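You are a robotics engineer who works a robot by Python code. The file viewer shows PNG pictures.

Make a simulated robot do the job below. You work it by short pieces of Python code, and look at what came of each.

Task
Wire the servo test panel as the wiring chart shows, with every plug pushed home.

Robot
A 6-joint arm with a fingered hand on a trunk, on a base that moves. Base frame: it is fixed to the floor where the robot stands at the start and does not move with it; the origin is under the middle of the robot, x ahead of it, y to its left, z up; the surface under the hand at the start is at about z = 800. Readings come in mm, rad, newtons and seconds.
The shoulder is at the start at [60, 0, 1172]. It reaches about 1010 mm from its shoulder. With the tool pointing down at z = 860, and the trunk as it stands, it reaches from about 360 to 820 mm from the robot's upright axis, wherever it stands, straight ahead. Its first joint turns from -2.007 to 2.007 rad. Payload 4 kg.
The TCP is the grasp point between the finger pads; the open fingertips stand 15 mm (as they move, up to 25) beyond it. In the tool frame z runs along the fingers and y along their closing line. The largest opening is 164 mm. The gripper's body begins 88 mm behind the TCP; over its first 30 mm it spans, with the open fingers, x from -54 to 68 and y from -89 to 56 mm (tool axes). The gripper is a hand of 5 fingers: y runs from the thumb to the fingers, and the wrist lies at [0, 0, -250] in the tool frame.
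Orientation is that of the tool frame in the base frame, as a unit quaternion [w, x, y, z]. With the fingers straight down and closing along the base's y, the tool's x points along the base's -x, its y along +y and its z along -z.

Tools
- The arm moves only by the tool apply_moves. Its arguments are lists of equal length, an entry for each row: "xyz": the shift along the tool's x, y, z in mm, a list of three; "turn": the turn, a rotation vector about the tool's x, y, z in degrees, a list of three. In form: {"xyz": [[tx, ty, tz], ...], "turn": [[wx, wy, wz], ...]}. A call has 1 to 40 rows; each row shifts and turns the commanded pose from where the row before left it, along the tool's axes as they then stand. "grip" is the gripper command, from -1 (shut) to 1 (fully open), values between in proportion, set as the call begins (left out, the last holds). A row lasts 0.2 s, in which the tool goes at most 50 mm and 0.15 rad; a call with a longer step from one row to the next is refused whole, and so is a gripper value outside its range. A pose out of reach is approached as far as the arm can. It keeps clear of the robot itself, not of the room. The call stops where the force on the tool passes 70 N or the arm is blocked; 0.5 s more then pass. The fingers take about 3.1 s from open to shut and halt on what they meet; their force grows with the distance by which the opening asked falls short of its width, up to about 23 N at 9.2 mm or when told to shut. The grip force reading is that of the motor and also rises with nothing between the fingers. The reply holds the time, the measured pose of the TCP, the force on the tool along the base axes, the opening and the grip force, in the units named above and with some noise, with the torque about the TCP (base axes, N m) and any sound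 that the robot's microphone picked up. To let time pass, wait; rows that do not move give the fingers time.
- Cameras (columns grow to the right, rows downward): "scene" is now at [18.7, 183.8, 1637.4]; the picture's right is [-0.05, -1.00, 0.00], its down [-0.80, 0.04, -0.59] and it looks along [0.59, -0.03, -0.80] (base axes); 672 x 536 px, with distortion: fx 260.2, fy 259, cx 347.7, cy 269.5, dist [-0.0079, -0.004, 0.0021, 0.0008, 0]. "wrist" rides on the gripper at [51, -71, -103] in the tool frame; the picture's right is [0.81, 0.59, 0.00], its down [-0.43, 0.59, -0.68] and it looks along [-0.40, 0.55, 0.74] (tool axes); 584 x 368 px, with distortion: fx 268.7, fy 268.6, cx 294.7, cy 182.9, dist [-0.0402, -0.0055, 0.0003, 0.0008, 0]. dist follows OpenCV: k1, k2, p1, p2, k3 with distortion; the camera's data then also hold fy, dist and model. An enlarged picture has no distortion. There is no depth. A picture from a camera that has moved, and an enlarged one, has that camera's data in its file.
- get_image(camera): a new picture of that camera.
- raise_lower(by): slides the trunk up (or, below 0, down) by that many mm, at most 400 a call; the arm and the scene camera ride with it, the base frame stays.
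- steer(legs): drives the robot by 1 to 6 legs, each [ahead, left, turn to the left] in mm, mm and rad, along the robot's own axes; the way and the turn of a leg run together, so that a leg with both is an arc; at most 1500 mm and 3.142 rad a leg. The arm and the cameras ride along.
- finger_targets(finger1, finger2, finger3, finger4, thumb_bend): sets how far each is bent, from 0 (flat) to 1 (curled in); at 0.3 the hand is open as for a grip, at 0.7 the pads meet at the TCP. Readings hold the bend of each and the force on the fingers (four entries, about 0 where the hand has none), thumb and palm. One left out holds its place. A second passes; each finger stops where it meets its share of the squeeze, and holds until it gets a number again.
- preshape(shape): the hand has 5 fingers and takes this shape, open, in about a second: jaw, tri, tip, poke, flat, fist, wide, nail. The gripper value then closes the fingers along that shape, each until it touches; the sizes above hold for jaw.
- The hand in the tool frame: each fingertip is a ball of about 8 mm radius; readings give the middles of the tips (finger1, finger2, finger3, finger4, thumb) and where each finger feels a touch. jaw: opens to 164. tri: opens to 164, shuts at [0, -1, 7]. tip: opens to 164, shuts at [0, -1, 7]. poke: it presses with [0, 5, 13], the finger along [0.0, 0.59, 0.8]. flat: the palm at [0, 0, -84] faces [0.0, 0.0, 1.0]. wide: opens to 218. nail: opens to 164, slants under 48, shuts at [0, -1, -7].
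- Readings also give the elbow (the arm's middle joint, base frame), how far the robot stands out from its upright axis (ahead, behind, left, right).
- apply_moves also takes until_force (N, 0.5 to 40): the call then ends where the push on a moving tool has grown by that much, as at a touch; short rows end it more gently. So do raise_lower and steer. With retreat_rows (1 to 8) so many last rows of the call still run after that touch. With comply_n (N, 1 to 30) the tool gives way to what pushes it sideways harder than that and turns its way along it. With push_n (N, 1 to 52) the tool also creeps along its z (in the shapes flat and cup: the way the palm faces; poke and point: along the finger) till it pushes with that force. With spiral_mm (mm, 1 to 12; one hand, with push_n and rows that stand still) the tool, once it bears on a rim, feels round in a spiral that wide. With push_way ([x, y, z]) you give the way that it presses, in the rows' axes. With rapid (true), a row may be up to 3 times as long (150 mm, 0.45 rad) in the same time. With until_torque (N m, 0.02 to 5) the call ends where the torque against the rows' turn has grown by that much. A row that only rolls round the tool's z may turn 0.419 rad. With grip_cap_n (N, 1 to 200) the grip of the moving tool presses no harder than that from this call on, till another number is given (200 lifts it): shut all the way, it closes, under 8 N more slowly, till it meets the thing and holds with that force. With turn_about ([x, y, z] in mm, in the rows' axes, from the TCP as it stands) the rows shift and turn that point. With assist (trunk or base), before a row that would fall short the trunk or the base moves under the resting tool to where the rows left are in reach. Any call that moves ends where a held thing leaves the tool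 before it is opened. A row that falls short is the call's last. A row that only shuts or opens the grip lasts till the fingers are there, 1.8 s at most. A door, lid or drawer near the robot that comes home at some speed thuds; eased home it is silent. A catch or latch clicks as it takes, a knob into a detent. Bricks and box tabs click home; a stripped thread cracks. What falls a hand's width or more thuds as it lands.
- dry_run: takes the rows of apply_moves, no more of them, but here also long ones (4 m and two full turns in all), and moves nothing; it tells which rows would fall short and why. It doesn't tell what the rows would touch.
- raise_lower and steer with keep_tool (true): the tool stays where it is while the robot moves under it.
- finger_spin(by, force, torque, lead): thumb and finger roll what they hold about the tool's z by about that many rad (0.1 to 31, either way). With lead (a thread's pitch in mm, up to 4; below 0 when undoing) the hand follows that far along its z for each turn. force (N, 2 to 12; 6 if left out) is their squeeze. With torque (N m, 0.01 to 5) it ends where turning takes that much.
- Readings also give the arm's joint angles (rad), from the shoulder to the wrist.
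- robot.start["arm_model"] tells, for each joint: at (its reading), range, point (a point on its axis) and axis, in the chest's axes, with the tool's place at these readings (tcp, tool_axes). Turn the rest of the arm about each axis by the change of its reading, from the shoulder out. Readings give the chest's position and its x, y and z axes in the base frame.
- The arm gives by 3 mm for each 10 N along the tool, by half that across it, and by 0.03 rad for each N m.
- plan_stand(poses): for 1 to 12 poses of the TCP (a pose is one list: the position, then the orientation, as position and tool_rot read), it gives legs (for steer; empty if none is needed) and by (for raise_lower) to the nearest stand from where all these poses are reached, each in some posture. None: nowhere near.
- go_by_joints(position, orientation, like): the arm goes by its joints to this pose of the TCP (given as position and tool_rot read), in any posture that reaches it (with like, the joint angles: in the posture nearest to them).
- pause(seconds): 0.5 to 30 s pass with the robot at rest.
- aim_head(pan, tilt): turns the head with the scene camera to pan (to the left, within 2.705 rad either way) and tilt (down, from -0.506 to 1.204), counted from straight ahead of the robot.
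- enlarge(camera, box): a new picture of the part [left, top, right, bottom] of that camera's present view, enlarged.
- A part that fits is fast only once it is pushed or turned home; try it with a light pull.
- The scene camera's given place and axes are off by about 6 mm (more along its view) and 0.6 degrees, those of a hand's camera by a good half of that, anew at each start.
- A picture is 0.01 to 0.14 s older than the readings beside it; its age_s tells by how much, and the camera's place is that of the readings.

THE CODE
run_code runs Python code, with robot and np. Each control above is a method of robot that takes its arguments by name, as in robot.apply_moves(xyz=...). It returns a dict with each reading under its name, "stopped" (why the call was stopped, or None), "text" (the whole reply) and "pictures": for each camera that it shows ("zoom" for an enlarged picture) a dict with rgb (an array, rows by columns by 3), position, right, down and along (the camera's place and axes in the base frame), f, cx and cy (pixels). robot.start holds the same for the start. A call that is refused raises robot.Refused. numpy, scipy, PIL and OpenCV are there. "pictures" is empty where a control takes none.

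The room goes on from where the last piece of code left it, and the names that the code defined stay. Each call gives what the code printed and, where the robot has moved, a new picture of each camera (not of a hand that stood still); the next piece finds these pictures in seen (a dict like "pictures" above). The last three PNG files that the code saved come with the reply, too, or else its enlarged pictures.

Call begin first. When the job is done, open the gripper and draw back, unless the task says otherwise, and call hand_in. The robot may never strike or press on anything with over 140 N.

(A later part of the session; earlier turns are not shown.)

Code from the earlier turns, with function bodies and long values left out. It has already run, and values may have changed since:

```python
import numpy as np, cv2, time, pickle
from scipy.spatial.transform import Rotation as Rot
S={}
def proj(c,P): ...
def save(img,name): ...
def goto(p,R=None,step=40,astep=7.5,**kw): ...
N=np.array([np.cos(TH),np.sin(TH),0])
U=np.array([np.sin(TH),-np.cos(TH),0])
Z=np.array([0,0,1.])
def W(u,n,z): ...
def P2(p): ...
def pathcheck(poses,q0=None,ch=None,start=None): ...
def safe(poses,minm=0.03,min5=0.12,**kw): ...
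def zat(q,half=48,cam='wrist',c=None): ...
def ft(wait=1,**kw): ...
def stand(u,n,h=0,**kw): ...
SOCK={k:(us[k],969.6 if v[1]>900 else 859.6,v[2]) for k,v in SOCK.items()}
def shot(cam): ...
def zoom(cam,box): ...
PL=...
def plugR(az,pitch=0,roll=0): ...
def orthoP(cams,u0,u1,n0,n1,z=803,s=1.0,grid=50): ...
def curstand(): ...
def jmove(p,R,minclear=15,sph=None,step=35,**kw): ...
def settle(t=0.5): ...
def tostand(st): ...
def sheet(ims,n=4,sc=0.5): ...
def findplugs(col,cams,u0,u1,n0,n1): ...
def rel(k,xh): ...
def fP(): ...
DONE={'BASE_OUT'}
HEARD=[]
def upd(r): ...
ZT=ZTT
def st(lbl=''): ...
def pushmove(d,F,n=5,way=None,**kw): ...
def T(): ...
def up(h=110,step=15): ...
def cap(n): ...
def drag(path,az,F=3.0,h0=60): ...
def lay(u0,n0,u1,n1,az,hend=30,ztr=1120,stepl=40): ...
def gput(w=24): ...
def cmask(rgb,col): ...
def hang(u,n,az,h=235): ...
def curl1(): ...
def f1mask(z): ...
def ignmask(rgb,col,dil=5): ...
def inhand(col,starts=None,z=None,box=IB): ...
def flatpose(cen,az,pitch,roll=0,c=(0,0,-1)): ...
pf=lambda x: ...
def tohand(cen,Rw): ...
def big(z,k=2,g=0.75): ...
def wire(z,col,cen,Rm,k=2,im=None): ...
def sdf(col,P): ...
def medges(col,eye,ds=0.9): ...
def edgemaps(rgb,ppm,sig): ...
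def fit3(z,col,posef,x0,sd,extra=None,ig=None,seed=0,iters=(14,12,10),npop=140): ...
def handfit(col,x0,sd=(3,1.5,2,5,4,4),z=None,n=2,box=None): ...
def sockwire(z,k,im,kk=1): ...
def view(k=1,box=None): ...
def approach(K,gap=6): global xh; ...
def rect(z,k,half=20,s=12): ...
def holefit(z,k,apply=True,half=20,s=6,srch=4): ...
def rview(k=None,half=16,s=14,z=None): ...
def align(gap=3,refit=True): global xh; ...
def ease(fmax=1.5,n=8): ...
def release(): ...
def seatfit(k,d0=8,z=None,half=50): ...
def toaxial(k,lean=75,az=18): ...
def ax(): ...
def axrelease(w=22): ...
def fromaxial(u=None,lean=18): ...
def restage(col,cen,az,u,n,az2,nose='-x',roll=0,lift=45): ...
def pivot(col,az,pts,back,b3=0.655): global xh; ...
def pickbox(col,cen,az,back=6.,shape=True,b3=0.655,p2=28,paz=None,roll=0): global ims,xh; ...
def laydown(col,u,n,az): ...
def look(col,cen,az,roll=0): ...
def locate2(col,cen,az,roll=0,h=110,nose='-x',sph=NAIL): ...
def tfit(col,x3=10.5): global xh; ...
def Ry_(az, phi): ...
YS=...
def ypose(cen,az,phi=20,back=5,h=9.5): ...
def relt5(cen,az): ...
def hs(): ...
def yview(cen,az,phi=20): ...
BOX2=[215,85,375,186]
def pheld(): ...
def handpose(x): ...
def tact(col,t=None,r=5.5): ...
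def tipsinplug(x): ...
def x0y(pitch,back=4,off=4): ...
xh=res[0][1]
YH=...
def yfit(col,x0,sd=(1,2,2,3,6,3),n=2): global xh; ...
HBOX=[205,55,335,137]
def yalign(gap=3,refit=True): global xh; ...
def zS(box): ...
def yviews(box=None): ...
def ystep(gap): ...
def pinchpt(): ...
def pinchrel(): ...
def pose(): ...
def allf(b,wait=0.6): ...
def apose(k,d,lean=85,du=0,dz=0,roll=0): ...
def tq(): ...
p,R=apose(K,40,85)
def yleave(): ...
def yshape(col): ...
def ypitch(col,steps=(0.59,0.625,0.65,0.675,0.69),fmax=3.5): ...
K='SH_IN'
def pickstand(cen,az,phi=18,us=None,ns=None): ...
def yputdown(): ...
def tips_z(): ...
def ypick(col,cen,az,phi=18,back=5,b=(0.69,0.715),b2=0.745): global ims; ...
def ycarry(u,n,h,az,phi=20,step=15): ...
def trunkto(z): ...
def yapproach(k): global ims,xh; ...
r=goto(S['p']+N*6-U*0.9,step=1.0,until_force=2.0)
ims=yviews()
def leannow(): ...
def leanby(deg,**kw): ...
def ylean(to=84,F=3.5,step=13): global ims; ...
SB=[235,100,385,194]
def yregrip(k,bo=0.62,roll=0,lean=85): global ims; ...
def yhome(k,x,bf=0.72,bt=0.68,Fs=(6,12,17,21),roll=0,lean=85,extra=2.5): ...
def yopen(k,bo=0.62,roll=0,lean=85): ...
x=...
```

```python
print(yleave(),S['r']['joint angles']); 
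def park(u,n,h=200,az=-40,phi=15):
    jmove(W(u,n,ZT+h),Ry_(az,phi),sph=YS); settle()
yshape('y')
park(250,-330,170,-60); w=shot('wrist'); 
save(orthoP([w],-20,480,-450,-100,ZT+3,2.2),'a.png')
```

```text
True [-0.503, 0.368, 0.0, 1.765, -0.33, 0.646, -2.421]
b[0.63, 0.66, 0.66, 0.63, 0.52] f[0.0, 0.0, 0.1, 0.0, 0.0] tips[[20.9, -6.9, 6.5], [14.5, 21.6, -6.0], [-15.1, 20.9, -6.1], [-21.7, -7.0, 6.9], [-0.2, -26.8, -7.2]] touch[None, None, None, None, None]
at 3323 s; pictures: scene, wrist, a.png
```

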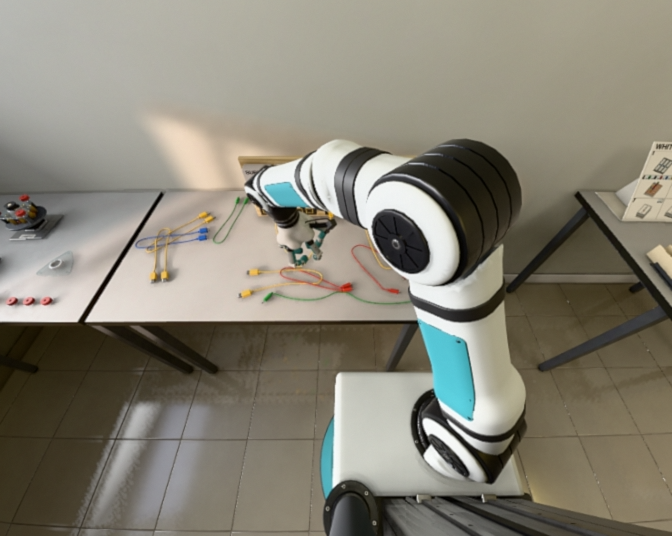

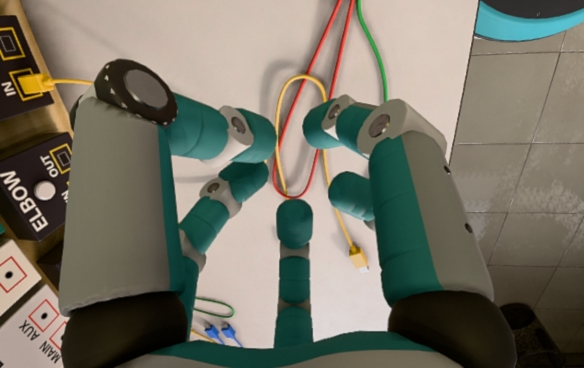

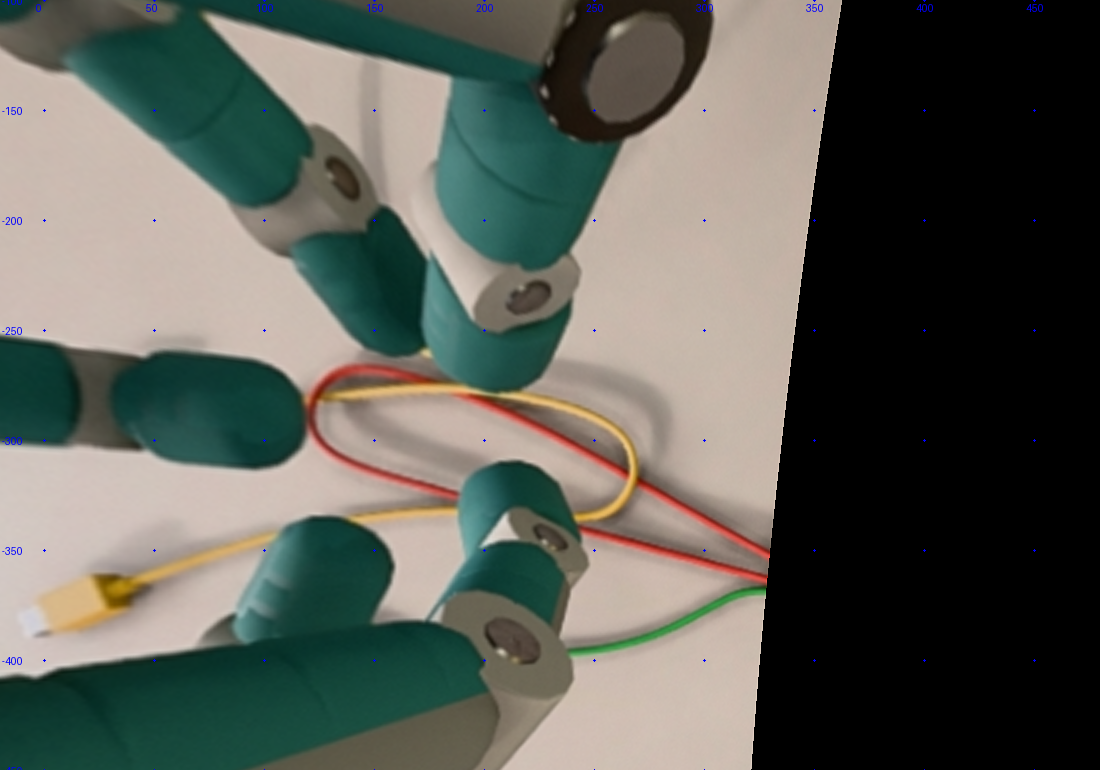

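```python
K='ELB_OUT'; S['holding']=True
cen=W(30,-375,ZT+6.5); stn=pickstand(cen,112,us=[-40],ns=[-830,-900,-960]); tostand(stn); print(curstand())
def ypitch(col,steps=(0.59,0.625,0.645,0.63,0.665,0.64,0.68),fmax=3.0):
    for b in steps:
        if not pheld(): return False
        ft(thumb_bend=b,wait=0.5); print(b,S['r']['finger forces'],S['r']['fingertips'][4])
    ims.append(zoom('wrist',BOX2)['rgb']); return pheld()
ok=ypick('y',cen,112) and ypitch('y')
if ok: print(hs()); ims.append(yfit('y',x0y(40,5,4)))
sheet(ims,3,0.75)
```

```text
(np.float64(0.43), (-40, -830, 0, 1081.0), array([0.34, 0.5 , 0.  , 2.08, 0.33, 0.8 , 0.59]))
(np.float64(-40.16082392491195), np.float64(-836.2911281098502), np.float64(0.00750223450293569), 1081.1)
table pose [  25.3 -372.3  113.2] 5.8 [  25.2 -372.5  113.3   -0.4] -50.6
pre [[-4.5, -17.4, 11.9], [-4.5, 18.3, 12.6]] [0.0, 0.1, 0.1, 0.1, 0.0, 0.0]
down [[-5.3, -17.4, 10.4], [-36.1, -14.5, 14.1], [-35.5, 15.1, 14.3], [-6.0, 17.0, 10.8], [9.5, 0.3, 30.1]] [ 0.9  1.7 -0.3] [1.5, 0.1, 0.0, 0.0, 0.0, 0.0]
hover [ 9.9 13.6 13.8  9.3 29.6] [-0.3 -0.2  0.6]
shut [[-7.7, -12.7, 11.0], [-7.7, 13.8, 10.5]] [-0.2  6.  -0.2] [8.9, 0.1, 0.0, 11.2, 0.0, 0.0]
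shut [[-7.9, -13.4, 11.2], [-7.4, 13.9, 10.5]] [-0.9  6.1 -1. ] [8.0, 0.0, 0.1, 11.0, 0.0, 0.0]
up [ 0.1 -0.2  0.1] b[0.67, 0.66, 0.66, 0.65, 0.52] f[6.5, 0.0, 0.0, 6.5, 0.0] tips[[13.1, -1.2, 8.2], [14.5, 21.6, -6.0], [-15.1, 20.9, -6.1], [-15.3, -1.6, 9.0], [-0.2, -26.8, -7.2]] touch[[-4.8, -0.1, 0.2], None, None, [6.2, -0.5, -0.3], None]
b[0.67, 0.66, 0.66, 0.65, 0.52] f[7.7, 0.0, 0.0, 7.7, 0.0] tips[[13.0, -2.7, 7.8], [14.5, 21.6, -6.0], [-15.1, 20.9, -6.1], [-15.3, -1.6, 9.0], [-0.2, -26.8, -7.2]] touch[[-4.8, 0.3, 0.5], None, None, [7.2, -0.5, -0.6], None]
0.59 [7.7, 0.0, 0.0, 7.6, 0.1, 0.0] [0.8, -28.4, 6.4]
0.625 [7.7, 0.1, 0.0, 7.7, 0.3, 0.1] [-0.4, -24.2, 5.7]
0.645 [7.7, 0.0, 0.0, 7.3, 3.1, 0.1] [0.2, -19.8, 7.8]
0.63 [8.3, 0.1, 0.1, 8.2, 0.4, 0.1] [-0.5, -23.8, 6.5]
0.665 [8.3, 0.0, 0.1, 8.3, 0.1, 0.0] [-0.1, -18.6, 5.7]
0.64 [8.3, 0.0, 0.1, 8.3, 0.0, 0.1] [0.6, -19.9, 6.7]
0.68 [7.3, 0.1, 0.0, 7.3, 4.4, 0.0] [0.1, -11.1, 8.1]
b[0.67, 0.66, 0.66, 0.66, 0.7] f[7.3, 0.1, 0.0, 7.3, 4.4] tips[[13.6, 1.1, 8.2], [14.5, 21.6, -6.0], [-15.1, 20.9, -6.1], [-14.9, 0.2, 8.0], [0.1, -11.1, 8.1]] touch[[-6.3, -1.4, -0.4], None, None, [5.9, -0.3, 0.1], [0.0, 4.3, 3.8]]
xh [-0.6 -1.9 15.8 -3.1 39.  -0.3] -23.5 [[-0.5, -2.0, 15.8, -2.7, 39.9, 0.1]] [[-6.4, -14.5, 4.0], [-31.2, -16.7, 2.1], [-32.3, 12.8, 2.7], [-7.3, 14.0, 4.8], [2.3, -0.6, 11.8]]
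at 3365 s; pictures: scene, wrist, a.png
```

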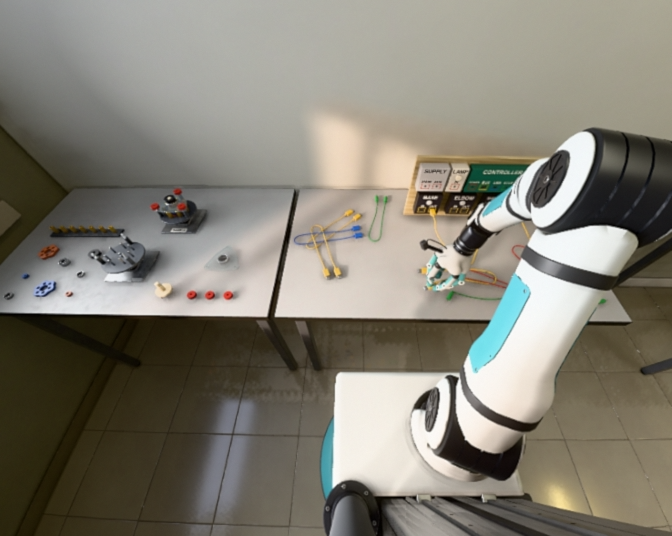

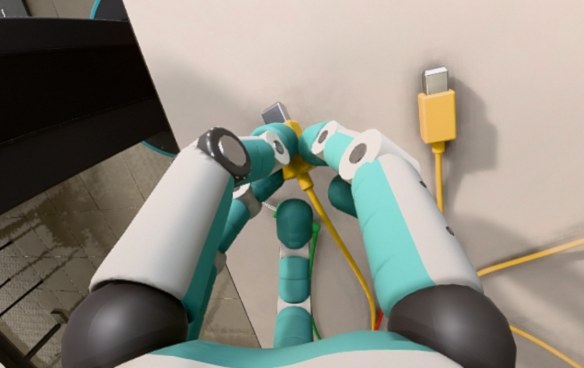

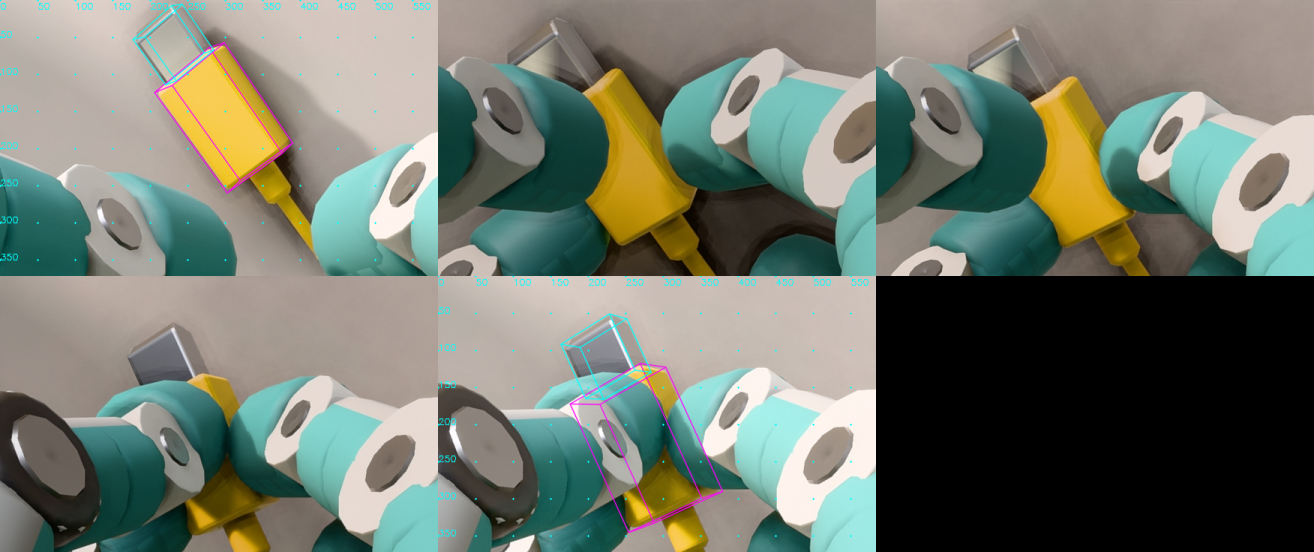

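```python
def scn(u0=-450,u1=660,n0=-470,n1=100,zt=0):
    c=shot('scene'); q=proj(c,[W(u,n,ZT+h) for u in(u0,u1) for n in(n0,n1) for h in (0,zt)])
    return zoom('scene',[max(0,q[:,0].min()),max(0,q[:,1].min()),min(672,q[:,0].max()),min(536,q[:,1].max())])['rgb']
up(40,8); ycarry(110,-320,240,90,35)
r=upd(robot.raise_lower(by=200.,until_force=2.5)); settle(1); print(r['stopped'],fP(),pheld()); ims=[scn(-150,450,-470,-100,200),shot('wrist')['rgb']]
if not r['stopped']:
    r=upd(robot.raise_lower(by=150.,until_force=2.5)); settle(1.5); print(r['stopped'],fP(),pheld(),P2(S['p'])); ims+=[scn(-150,450,-470,-100,300),shot('wrist')['rgb']]
sheet(ims,2,1)
```

```text
Traceback (most recent call last):
  File "code259", line 5, in <module>
    up(40,8); ycarry(110,-320,240,90,35)
              ~~~~~~^^^^^^^^^^^^^^^^^^^^
  File "code252", line 4, in ycarry
    R=Ry_(az,phi); p=W(u,n,ZT+h); r=jmove(p,R,sph=YH,step=step,minclear=8); settle(0.5); print('carry',P2(S['p']).round(0),fP(),S['r']['finger forces'],S['r']['joint angles'])
                                    ~~~~~^^^^^^^^^^^^^^^^^^^^^^^^^^^^^^^^^
  File "code45", line 23, in jmove
    ps,Rs=jpath(np.array(p,float),R,step); cl=min(clear(a,b,PINCH if sph is None else sph) for a,b in zip(ps,Rs))
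          ~~~~~^^^^^^^^^^^^^^^^^^^^^^^^^^
  File "code45", line 14, in jpath
    if m<0.03: raise Exception(f'limit {q1}')
               ^^^^^^^^^^^^^^^^^^^^^^^^^^^^^^
Exception: limit [0.578 0.371 0.    1.677 0.507 1.468 0.852]
at 3366 s; pictures: scene, wrist
```

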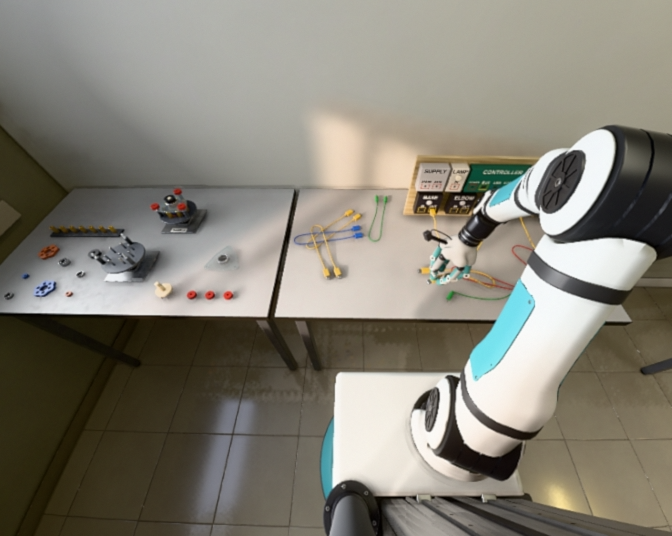

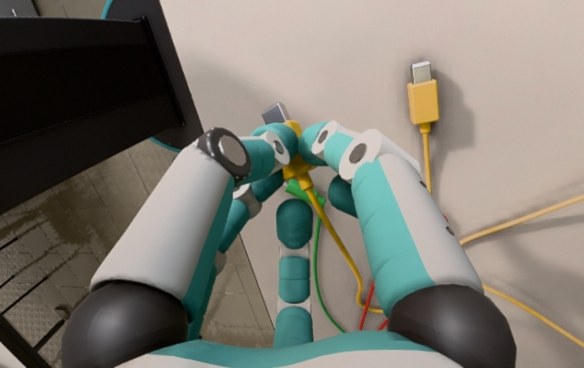

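```python
ycarry(110,-320,230,70,25)
r=upd(robot.raise_lower(by=200.,until_force=2.5)); settle(1); print(r['stopped'],fP(),pheld()); ims=[scn(-150,450,-470,-100,200),shot('wrist')['rgb']]
if not r['stopped']:
    r=upd(robot.raise_lower(by=160.,until_force=2.5)); settle(1.5); print(r['stopped'],fP(),pheld(),P2(S['p'])); ims+=[scn(-150,450,-470,-100,300),shot('wrist')['rgb']]
sheet(ims,2,1)
```

```text
carry [ 111. -320. 1030.] [-0.2 -0.2 -0.2] [7.3, 0.0, 0.0, 7.2, 4.1, 0.0] [0.546, 0.216, 0.0, 1.854, 0.459, 1.197, 1.183]
None [-0.2 -0.2  0.2] True
None [ 0.1 -0.2  0.1] True [ 110.331 -319.449 1389.9  ]
at 3396 s; pictures: scene, wrist, a.png
```

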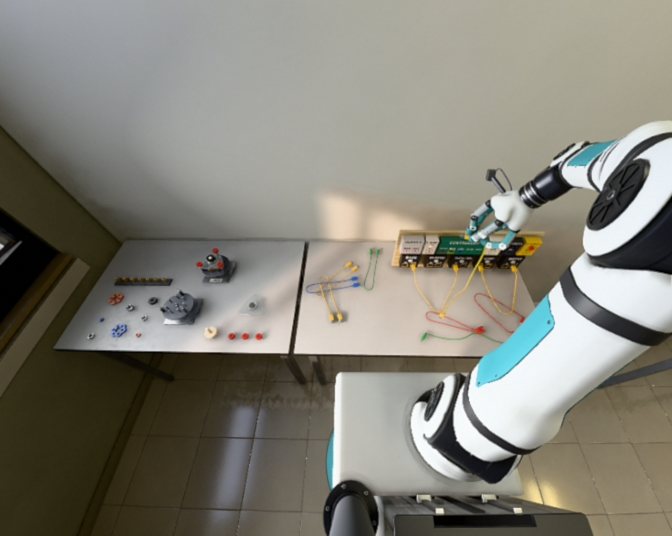

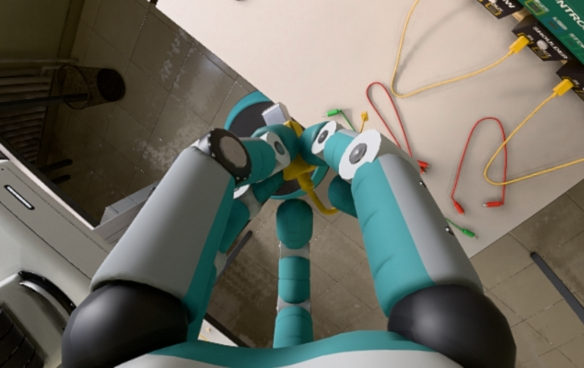

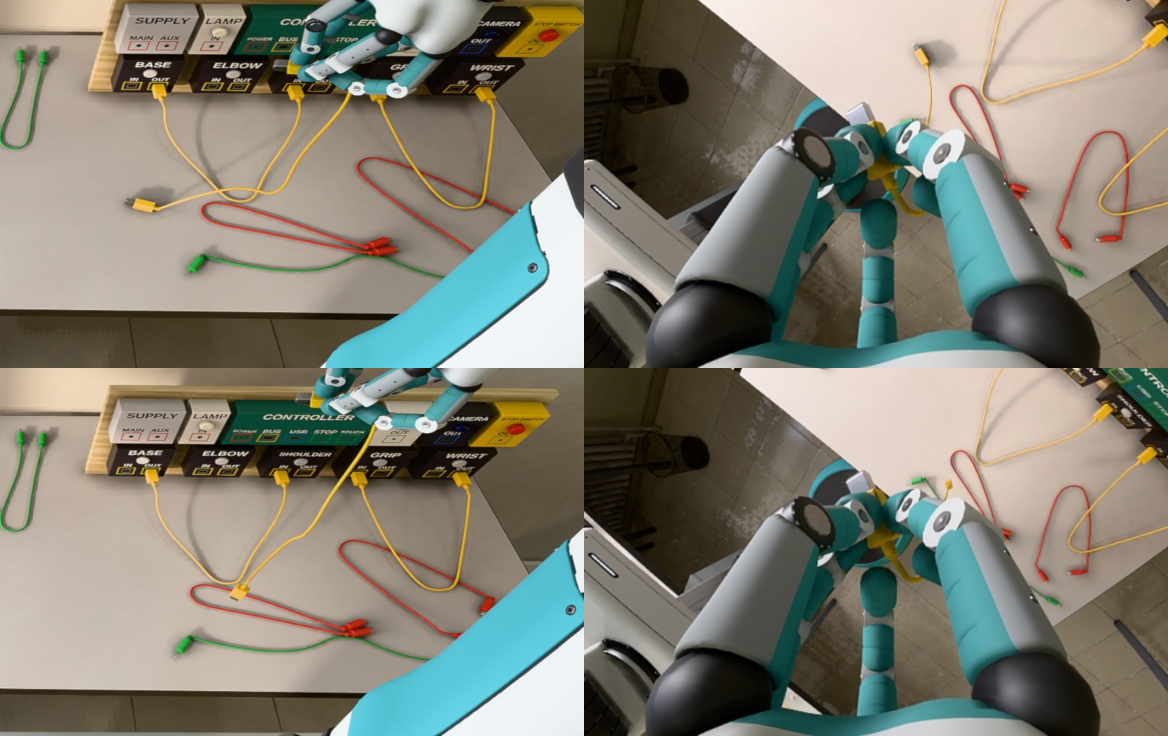

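```python
def ymove(u,n,az,phi,h=None,step=12):
    p=W(u,n,S['p'][2] if h is None else ZT+h); jmove(p,Ry_(az,phi),sph=YH,step=step,minclear=8)
def ylay(u0,n0,u1,n1,az,phi=25,hend=90,ztr=1060,stepl=45):
    ymove(u0,n0,az,phi); settle(2.0); R=Ry_(az,phi)
    h0=S['p'][2]-ZT; k=int((h0-hend)/stepl)+1
    for i in range(1,k+1):
        s=i/k; h=h0+(hend-h0)*s; s2=max(0,(s-0.1)/0.9); dz=ZT+h-S['p'][2]; p=W(u0+(u1-u0)*s2,n0+(n1-n0)*s2,ZT+h)
        if curstand()[3]+dz>ztr:
            safe([(np.r_[p[:2],S['p'][2]],R)],step=15); upd(robot.raise_lower(by=float(p[2]-S['p'][2])))
        else: safe([(p,R)],step=15)
    settle(); print('laid',P2(S['p']).round(0),S['r']['finger forces'],S['r']['joint angles'])
ymove(60,-320,120,5); ymove(0,-320,200,0); ymove(-60,-320,270,10); print(S['r']['joint angles'],pheld())
stand(150,-830,0,keep_tool=True)
ylay(-110,-320,170,-190,-62); save(scn(),'a.png')
```

```text
[-0.127, 0.12, 0.0, 1.923, -0.188, 1.126, -1.346] True
laid [ 171. -192.  891.] [7.7, 0.0, 0.1, 7.7, 2.4, 0.0] [-0.129, 0.499, 0.0, 1.798, -0.592, 0.78, -1.517]
at 3437 s; pictures: scene, wrist, a.png
```

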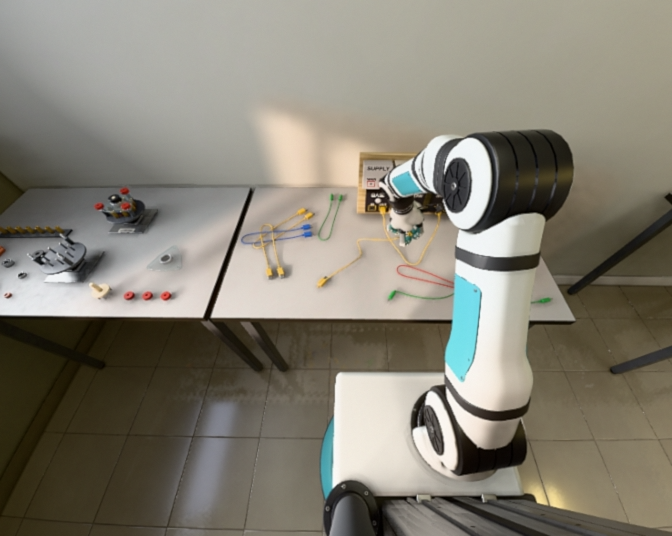

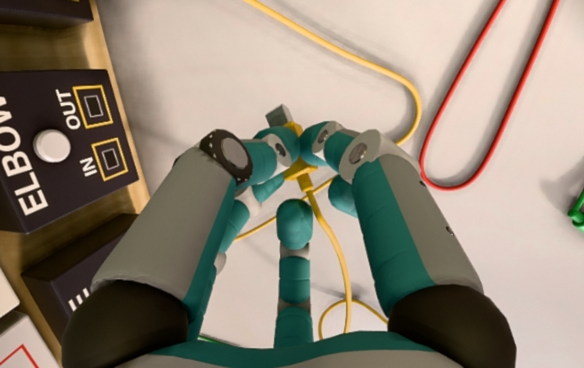

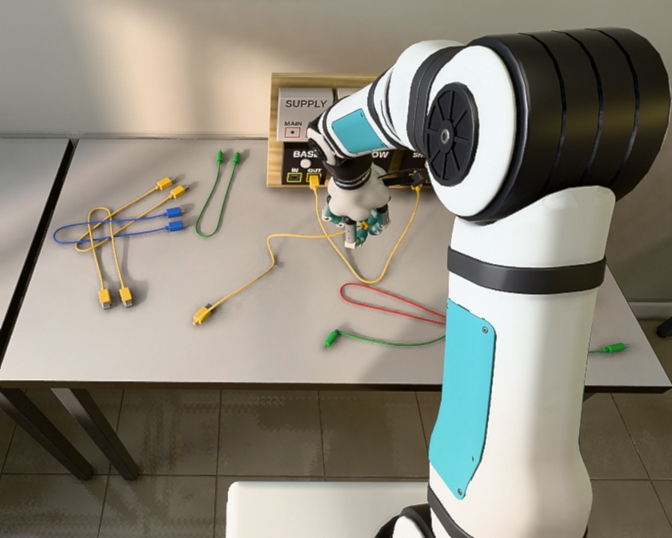

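```python
stand(460,-830,0,keep_tool=True); trunkto(1020)
ycarry(200,-190,80,-30,32); ims=[yfit('y',xh)]; yapproach(K); print(hs()); sheet(ims,2,1)
```

```text
trunk None 1023.4
carry [ 200. -190.  878.] [0.1 0.  0. ] [7.8, 0.1, 0.1, 7.9, 2.1, 0.0] [-0.613, 0.56, 0.0, 1.648, -0.717, 0.815, -1.531]
xh [-0.9  0.1 16.9 -4.1 45.4  3.3] -16.5 [[-0.8, -0.3, 16.9, -3.0, 49.3, 1.8]] [[-4.5, -14.1, 7.3], [-30.2, -17.5, 1.9], [-31.9, 12.0, 0.7], [-7.4, 13.8, 5.4], [-1.4, -0.2, 12.6]]
loc ['ELB_IN', 'ELB_OUT'] du,dn,dz,dth [-0.839  0.785  0.002  0.   ] sd [0.37 0.53 0.63] res 0.0
xh [-1.   0.3 17.4 -3.8 48.6  3.7] -29.3 [[-1.0, 0.4, 17.4, -3.7, 48.5, 3.2]] [[-5.2, -14.1, 7.5], [-30.5, -17.6, 0.6], [-32.1, 12.0, -0.7], [-7.5, 13.7, 6.8], [-2.3, -0.2, 12.9]]
loc ['ELB_IN', 'ELB_OUT'] du,dn,dz,dth [ 1.228 -0.348 -0.161 -0.001] sd [0.39 0.45 0.66] res 0.3
xh [-1.1  0.5 17.5 -2.  51.9  4.1] -25.9 [] [[-6.0, -14.0, 7.5], [-31.0, -16.8, -0.9], [-31.7, 12.8, -2.4], [-7.6, 13.9, 6.6], [-3.1, -0.2, 13.0]]
hole apparent -2.9,-1.7 score 69,75 -> du -2.3 dn -0.9 dz -0.1
was [ 1.18 -3.67 -4.5 ] now [ 0.27  1.01 -3.88] [-0.  -0.5  0.1]
hole apparent 0.8,-0.6 score 68,77 -> du 1.0 dn -0.3 dz -0.0
was [-0.73  1.01 -3.55] now [-1.22 -1.09 -0.95] [ 0.1 -0.3 -0.2]
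hole apparent -0.6,-0.5 score 83,75 -> du -0.4 dn -0.3 dz -0.0
[-0.78 -1.09 -0.68]
b[0.67, 0.66, 0.66, 0.66, 0.7] f[7.9, 0.0, 0.1, 8.0, 2.0] tips[[13.2, -0.6, 8.4], [14.5, 21.6, -6.0], [-15.1, 20.9, -6.1], [-14.7, -1.1, 7.3], [-0.1, -7.8, 7.1]] touch[[-5.2, 0.4, -0.6], None, None, [5.5, 0.9, 0.2], [0.7, 4.2, 3.9]]
at 3457 s; pictures: scene, wrist, a.png
```

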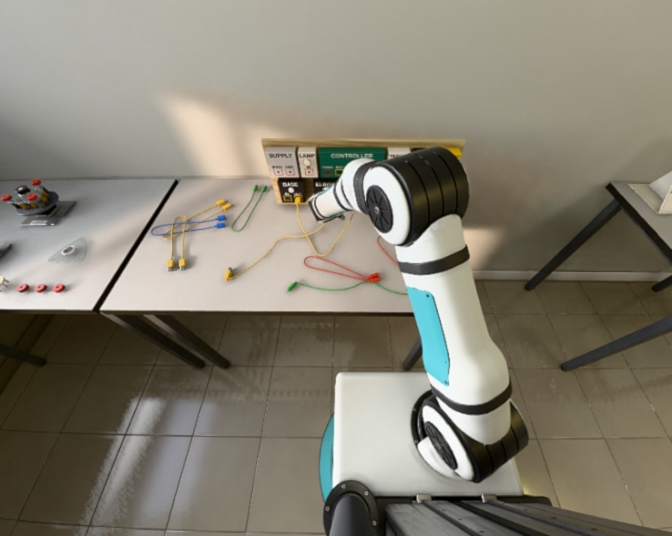

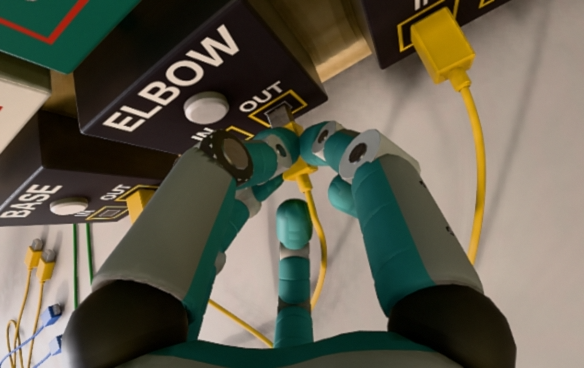

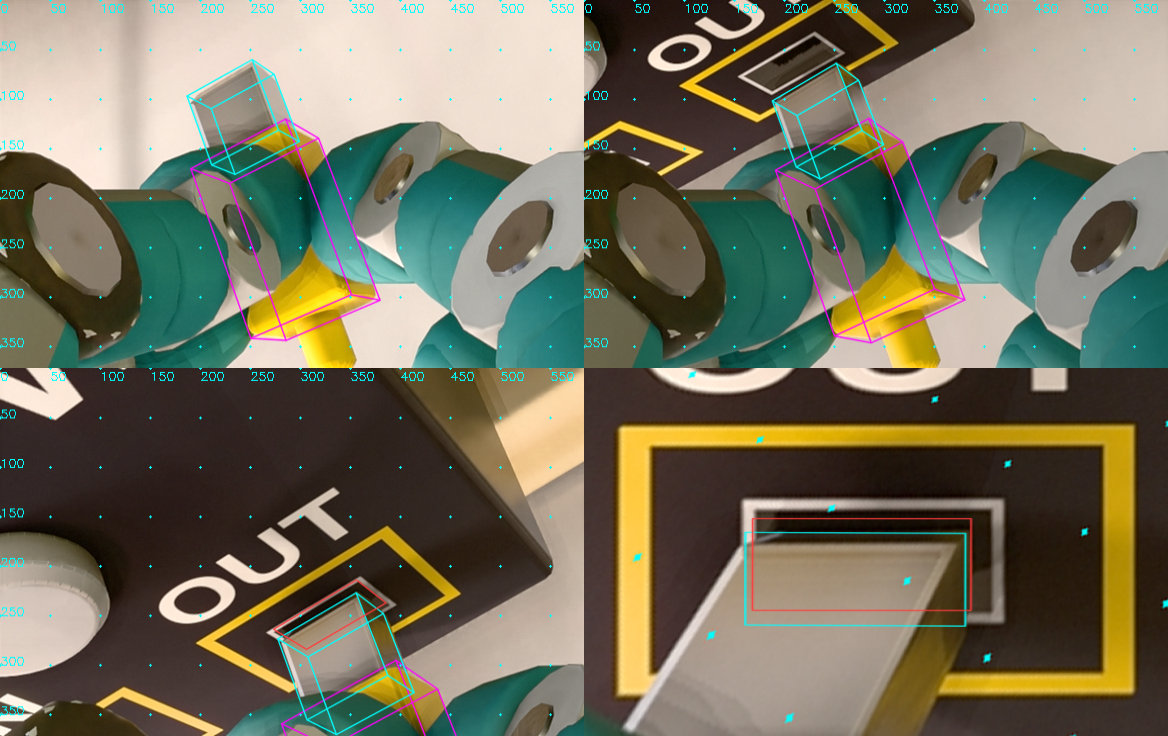

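```python
def yenter(k,tries=3):
    global ims
    ims=[]
    for i in range(tries):
        r0=rel(k,xh); d=-U*r0[0]-Z*(r0[1]-S.get('dzs',0))
        if np.linalg.norm(d)>0.5: goto(S['p']+d+N*min(0,-r0[2]-0.8)); settle(0.5)
        r=goto(S['p']+N*6.5,step=1.0,until_force=2.0); settle(0.6); g=holefit(zS(HBOX),k); r1=rel(k,xh); print('enter',bool(r['stopped']),r1,fP(),S['r']['finger forces'])
        ims+=yviews()
        if r1[2]>2.2 and abs(r1[0])<1.8 and abs(r1[1])<2.2: return True
        goto(S['p']-N*(r1[2]+1.8)); settle(0.6); yfit(SOCK[k][2],xh,sd=(.7,1,1,1.5,2,1.5),n=1); holefit(zS(HBOX),k)
    return False
ok=yenter(K); im0=ims[-2:]
if ok:
    ylean(); ims=im0+ims
sheet(ims,3,0.75)
```

```text
hole apparent 0.9,1.1 score 60,63 -> du 0.5 dn 0.6 dz 0.1
enter True [0.42 0.47 1.21] [-0.7 -1.  -0.6] [8.1, 0.1, 0.0, 8.7, 0.0, 0.1]
xh [-1.2 -1.2 17.8 -2.1 53.5  3.8] -28.5 [] [[-7.3, -14.2, 7.6], [-32.1, -17.2, -3.0], [-32.9, 12.4, -4.3], [-7.7, 13.7, 5.5], [-1.6, -0.8, 14.9]]
hole apparent -0.2,0.8 score 73,75 -> du -0.5 dn 0.4 dz 0.0
hole apparent 1.7,0.7 score 68,55 -> du 1.5 dn 0.4 dz 0.0
enter True [-0.05 -1.07  2.48] [-0.3 -0.2 -0.4] [8.2, 0.0, 0.0, 8.8, 0.0, 0.0]
52 [ -0.4 -31.3   5.2] [-0.2  0.3 -3.4] [8.5, 0.1, 0.1, 9.1, 0.1, 0.1] [-1.682, 0.386, -1.215]
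65 [ -0.6 -30.    4.6] [-0.2 -0.7 -2.7] [8.5, 0.0, 0.0, 8.7, 0.1, 0.0] [-2.286, 0.597, -0.613]
78 [ -1.3 -28.6   5.3] [-0.4  0.  -2.5] [8.6, 0.0, 0.0, 9.0, 0.0, 0.0] [-2.529, 0.899, -0.377]
84 [ -0.4 -27.2   4.7] [-0.2  0.2 -2.8] [8.7, 0.0, 0.1, 9.1, 0.0, 0.1] [-2.581, 1.037, -0.325]
at 3476 s; pictures: scene, wrist, a.png
```

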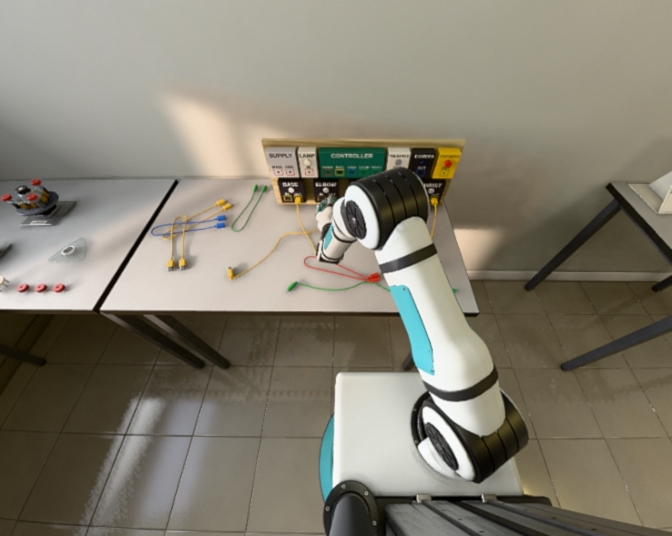

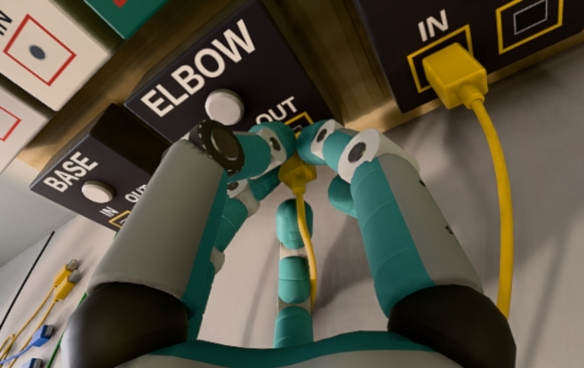

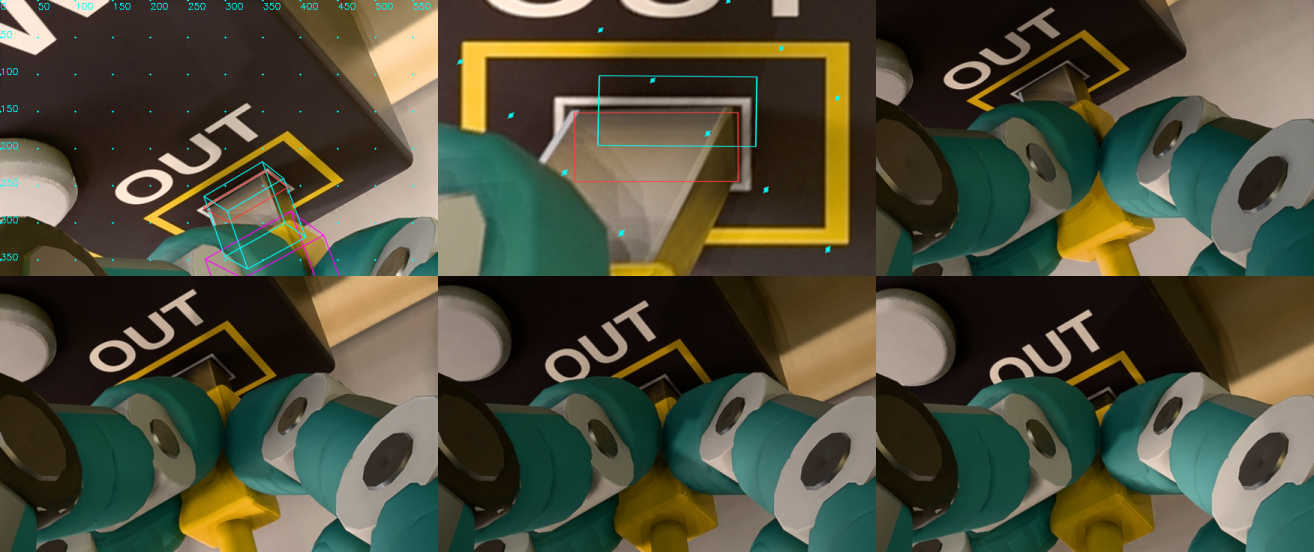

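```python
def yhome(k,x,bf=0.73,bt=0.687,Fs=(6,12,17,21),roll=0,lean=85,extra=3.0,cp=22):
    col=SOCK[k][2]; tip=PL[col]['tip']; d=tip-x[0]+28+extra
    p,R=apose(k,d,lean,du=np.clip(np.radians(x[1])*d*0.4,-1.5,1.5),dz=S.get('dzs',0),roll=roll); r=goto(p,R,step=2,until_force=3); settle(); print(ax())
    cap(cp); ft(finger1=bf,finger2=bf,finger3=bf,finger4=bf,thumb_bend=bt,wait=0.6); print(hs(),fP(),tq()); ims.append(zoom('wrist',SB)['rgb'])
    n0=len(HEARD)
    for F in Fs:
        f=fP(); dd=np.where(np.abs(f[:2])>1.3,np.clip(f[:2]*0.35,-1.2,1.2),0)
        r=pushmove(U*dd[0]+Z*dd[1],F,8); settle(0.5); print(F,fP(),tq(),ax(),S['r']['finger forces'])
        if len(HEARD)>n0 or ax()[1]>-21 or np.abs(fP()[:2]).max()>5: break
    ims.append(zoom('wrist',SB)['rgb'])
    ok=len(HEARD)>n0 and 'snap' in str(HEARD[n0:])
    if ok:
        if ax()[1]<-25: pushmove(Z*0,13,4); settle(); print('home',fP(),ax())
        DONE.add(k)
    return ok
def yend(k,leave=True):
    x=yregrip(k); ok=False
    if x[0]>3.5:
        ok=yhome(k,x); print('OK',ok); x=yopen(k)
    if ok and leave: print(yleave(),len(DONE))
    sheet(ims,2,1); return ok
ok=yend(K)
```

```text
pinch [ -0.7 -25.4   5.7] [-0.   0.1 -4.7]
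open [0.1, 9.1, 1.3, 0.1, 0.0, 0.1] [ 3.4 -3.5 -9.1]
stopped in row 2: the held thing left the tool; the commanded pose is now the measured one [-0.1 -0.5 -0.1]
hole apparent -0.8,0.0 score 20,61 -> du -0.8 dn 0.0 dz 0.0
seat [ 7.8 -4.1 -1.1  0.4 -0.9 -0.2] -31.9 of 12.0
[ -2.6 -34.7   0.5]
b[0.66, 0.66, 0.66, 0.65, 0.67] f[4.9, 4.2, 4.0, 5.5, 4.7] tips[[14.4, -3.8, 8.3], [7.5, 12.3, 8.9], [-8.3, 11.4, 8.8], [-15.4, -4.1, 8.8], [-0.4, -12.0, 6.1]] touch[[-6.5, -1.3, 0.2], [0.8, -6.1, -0.1], [0.3, -5.8, 1.4], [5.9, 0.2, 0.3], [0.5, 5.0, 1.5]] [-0.2 -0.  -3.7] [-13.  30. -18.]
6 [ 0.3  0.  -5.1] [-27.  30.  24.] [ -2.4 -36.5   1.5] [5.2, 4.0, 4.2, 5.6, 5.0, 0.0]
12 [  1.    0.3 -10.3] [10.  0. -1.] [ -3.7 -33.4   0.7] [6.8, 3.9, 3.8, 5.6, 3.1, 0.1]
17 [  1.3   0.1 -15.2] [ 42. -30.  14.] [ -2.2 -29.1   0.1] [7.8, 5.0, 4.9, 5.6, 6.1, 0.0]
HEARD 3497.2 snap
21 [  2.5   0.3 -12.9] [ 30. -50.  -4.] [ -1.7 -17.7  -0.2] [8.3, 5.0, 4.5, 5.3, 6.6, 0.0]
OK True
open [0.0, 0.0, 0.1, 0.1, 0.0, 0.0] [ 0.2 -0.  -0.2]
hole apparent -0.4,-0.2 score 33,54 -> du -0.3 dn -0.2 dz -0.1
seat [11.6 -3.  -0.9 -0.7 -0.4 -0.3] -38.5 of 12.0
True 5
at 3512 s; pictures: scene, wrist, a.png
```

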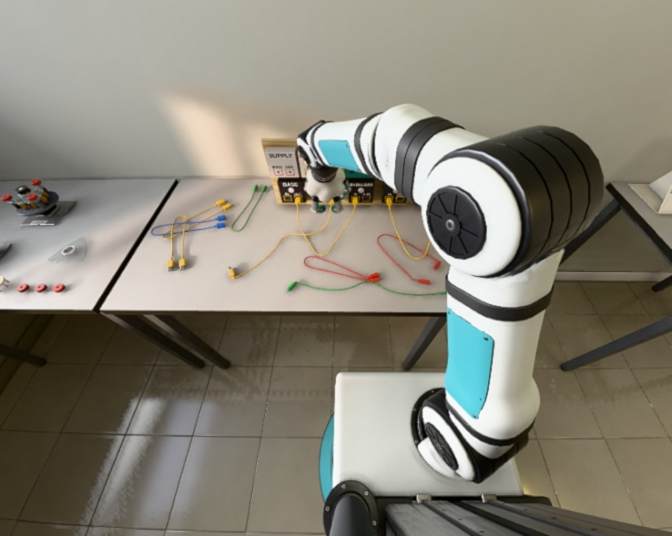

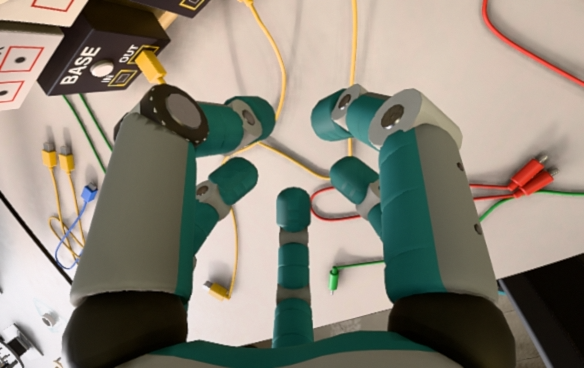

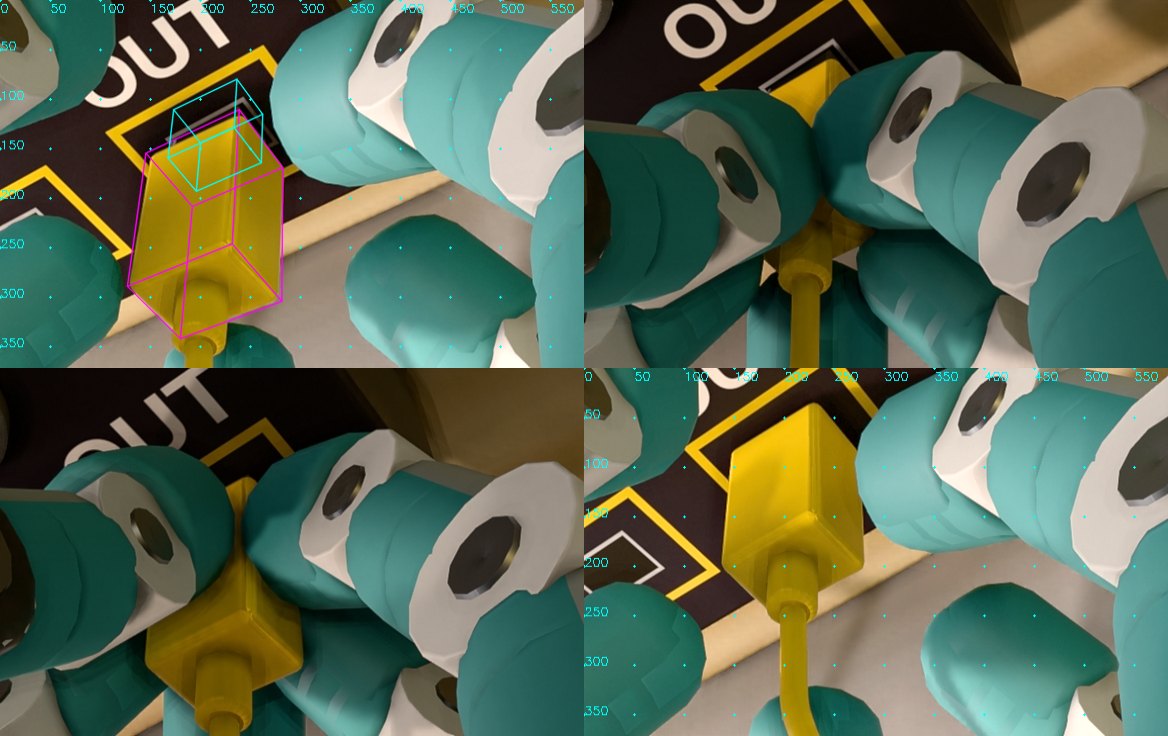

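```python
def yregrip(k,bo=0.62,roll=0,lean=85):
    global ims
    col=SOCK[k][2]; tip=PL[col]['tip']; ims=[]
    pushmove(Z*0,6,5); settle(0.5); print('pinch',pinchrel(),fP()); pushmove(Z*0,1,4)
    ft(finger1=bo,finger4=bo,thumb_bend=bo,wait=0.6); print('open',S['r']['finger forces'],fP())
    p,R=apose(k,tip+26,lean,roll=roll)
    for i in range(2):
        r=goto(p,R,step=3,astep=2,until_force=3)
        if not r['stopped']: break
        print(r['stopped'],fP())
    ft(thumb_bend=0.57,finger2=bo-0.01,finger3=bo-0.01,wait=0.8); print(S['r']['finger forces'])
    x=seatfit(k,tip*0.6,z=zS(SB)); ims.append(S['ov']); ft(thumb_bend=bo,finger2=bo,finger3=bo,wait=0.5); return x
def findnear(col,u,n,rad=90):
    c=shot('scene'); z=zat(W(u,n,ZT),45,'scene',c); L=findplugs(col,[z],u-rad,u+rad,n-rad,n+rad); L.sort(key=lambda o:np.hypot(o[0]-u,o[1]-n)); print(L); S['fz']=z['rgb']; return W(L[0][0],L[0][1],ZT+6.5),L[0][2]
K='WR_IN'; S['holding']=True; yshape('y')
cen,az=findnear('y',-90,-310)
tostand(pickstand(cen,az,us=[100]))
ok=ypick('y',cen,az) and ypitch('y')
if ok: print(hs()); ims.append(yfit('y',x0y(40,5,4)))
sheet(ims,3,0.75)
```

```text
b[0.63, 0.66, 0.66, 0.63, 0.52] f[0.0, 0.0, 0.1, 0.1, 0.0] tips[[21.4, -7.1, 5.8], [15.1, 21.1, -7.5], [-14.8, 20.9, -7.0], [-21.9, -6.9, 7.4], [0.2, -26.0, -7.6]] touch[None, None, None, None, None]
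[(-89.8, -342.9, -138.0, 9.5)]
(np.float64(0.23), (100, np.float64(-829.1321236554671), 0, 1080), array([-0.47,  0.69,  0.  ,  1.73, -0.09,  1.03, -0.2 ]))
table pose [ -91.4 -346.9 -138.1] 152.9 [ -91.4 -347.8 -133.1    0.1] 18.5
Traceback (most recent call last):
  File "code265", line 19, in <module>
    ok=ypick('y',cen,az) and ypitch('y')
       ~~~~~^^^^^^^^^^^^
  File "code250", line 7, in ypick
    cen,az=look(col,cen,az); ims=[S['ov']]; S['last']=(cen,az)
           ~~~~^^^^^^^^^^^^
  File "code214", line 9, in look
    if cost<0.3 or c2>-12 or np.linalg.norm(cen-c0)>22: raise Exception('bad fit')
                                                        ^^^^^^^^^^^^^^^^^^^^^^^^^^
Exception: bad fit
at 3535 s; pictures: scene, wrist, 4104_zoom.png, 4110_zoom.png
```

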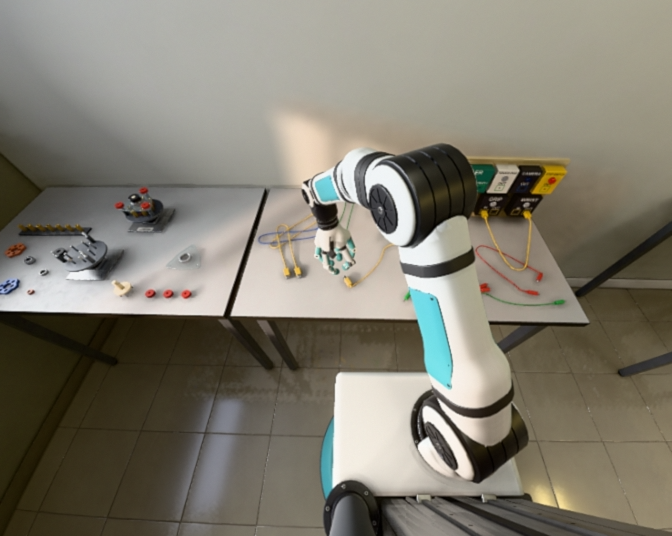

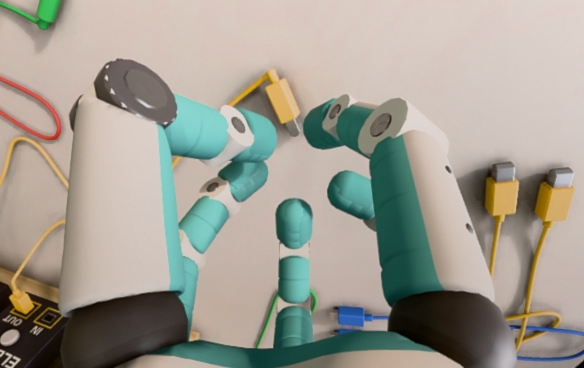

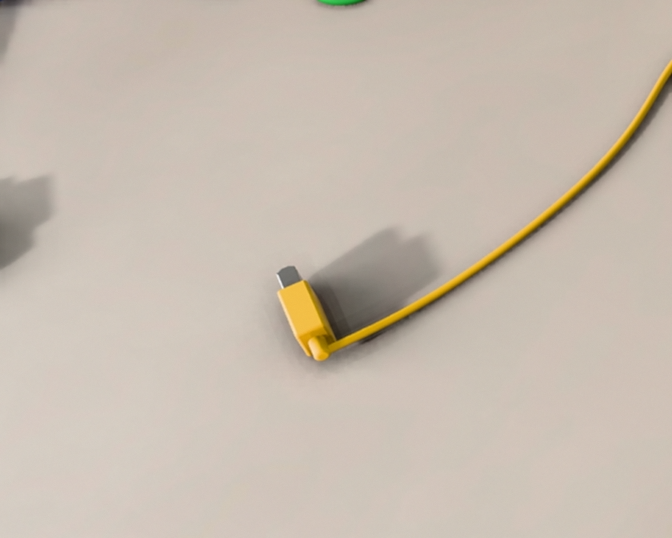

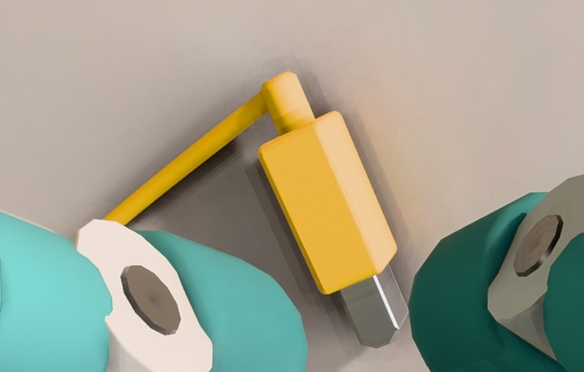

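```python
cen,az=look('y',W(-91,-345,ZT+8.4),42,90); ims=[S['ov']]; print(P2(cen),az)
def ytopple(cen,az,side=-1,haz=None,H=16.8):
    haz=az if haz is None else haz; R=Ry_(haz,10); l=plugR(az)[:,1]*side; t=np.array(S['r']['fingertips']); i=0 if (R@t[0]-R@t[3])@l>0 else 3
    p=np.r_[cen[:2],ZT+H+10]+l*2.5-R@t[i]; jmove(p+Z*50,R,sph=YS); safe([(p+Z*8,R)])
    r=goto(p-Z*5,R,step=1,until_force=1.0); settle(); print(r['stopped'],tips_z().round(1),fP())
    if not r['stopped']: raise Exception('no touch')
    pushmove(l*17,1.5,10,way=-Z); settle(); print(tips_z().round(1),fP()); ims.append(shot('wrist')['rgb']); up(70,8)
ytopple(cen,az)
p,R=yview(cen,az); safe([(p,R)]); settle(); ims.append(shot('wrist')['rgb']); sheet(ims,2,1)
```

```text
table pose [ -96.7 -341.9   31.9] 12.4 [ -96.8 -341.8   31.5   -0.2] -40.5
[ -96.829 -341.83   807.919] 31.465636046588635
Traceback (most recent call last):
  File "code266", line 9, in <module>
    ytopple(cen,az)
    ~~~~~~~^^^^^^^^
  File "code266", line 5, in ytopple
    p=np.r_[cen[:2],ZT+H+10]+l*2.5-R@t[i]; jmove(p+Z*50,R,sph=YS); safe([(p+Z*8,R)])
                                           ~~~~~^^^^^^^^^^^^^^^^^
  File "code45", line 23, in jmove
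    ps,Rs=jpath(np.array(p,float),R,step); cl=min(clear(a,b,PINCH if sph is None else sph) for a,b in zip(ps,Rs))
          ~~~~~^^^^^^^^^^^^^^^^^^^^^^^^^^
  File "code45", line 14, in jpath
    if m<0.03: raise Exception(f'limit {q1}')
               ^^^^^^^^^^^^^^^^^^^^^^^^^^^^^^
Exception: limit [-0.446  0.266  0.     2.169  0.03   0.532  3.03 ]
at 3535 s; pictures: 4113_zoom.png
```

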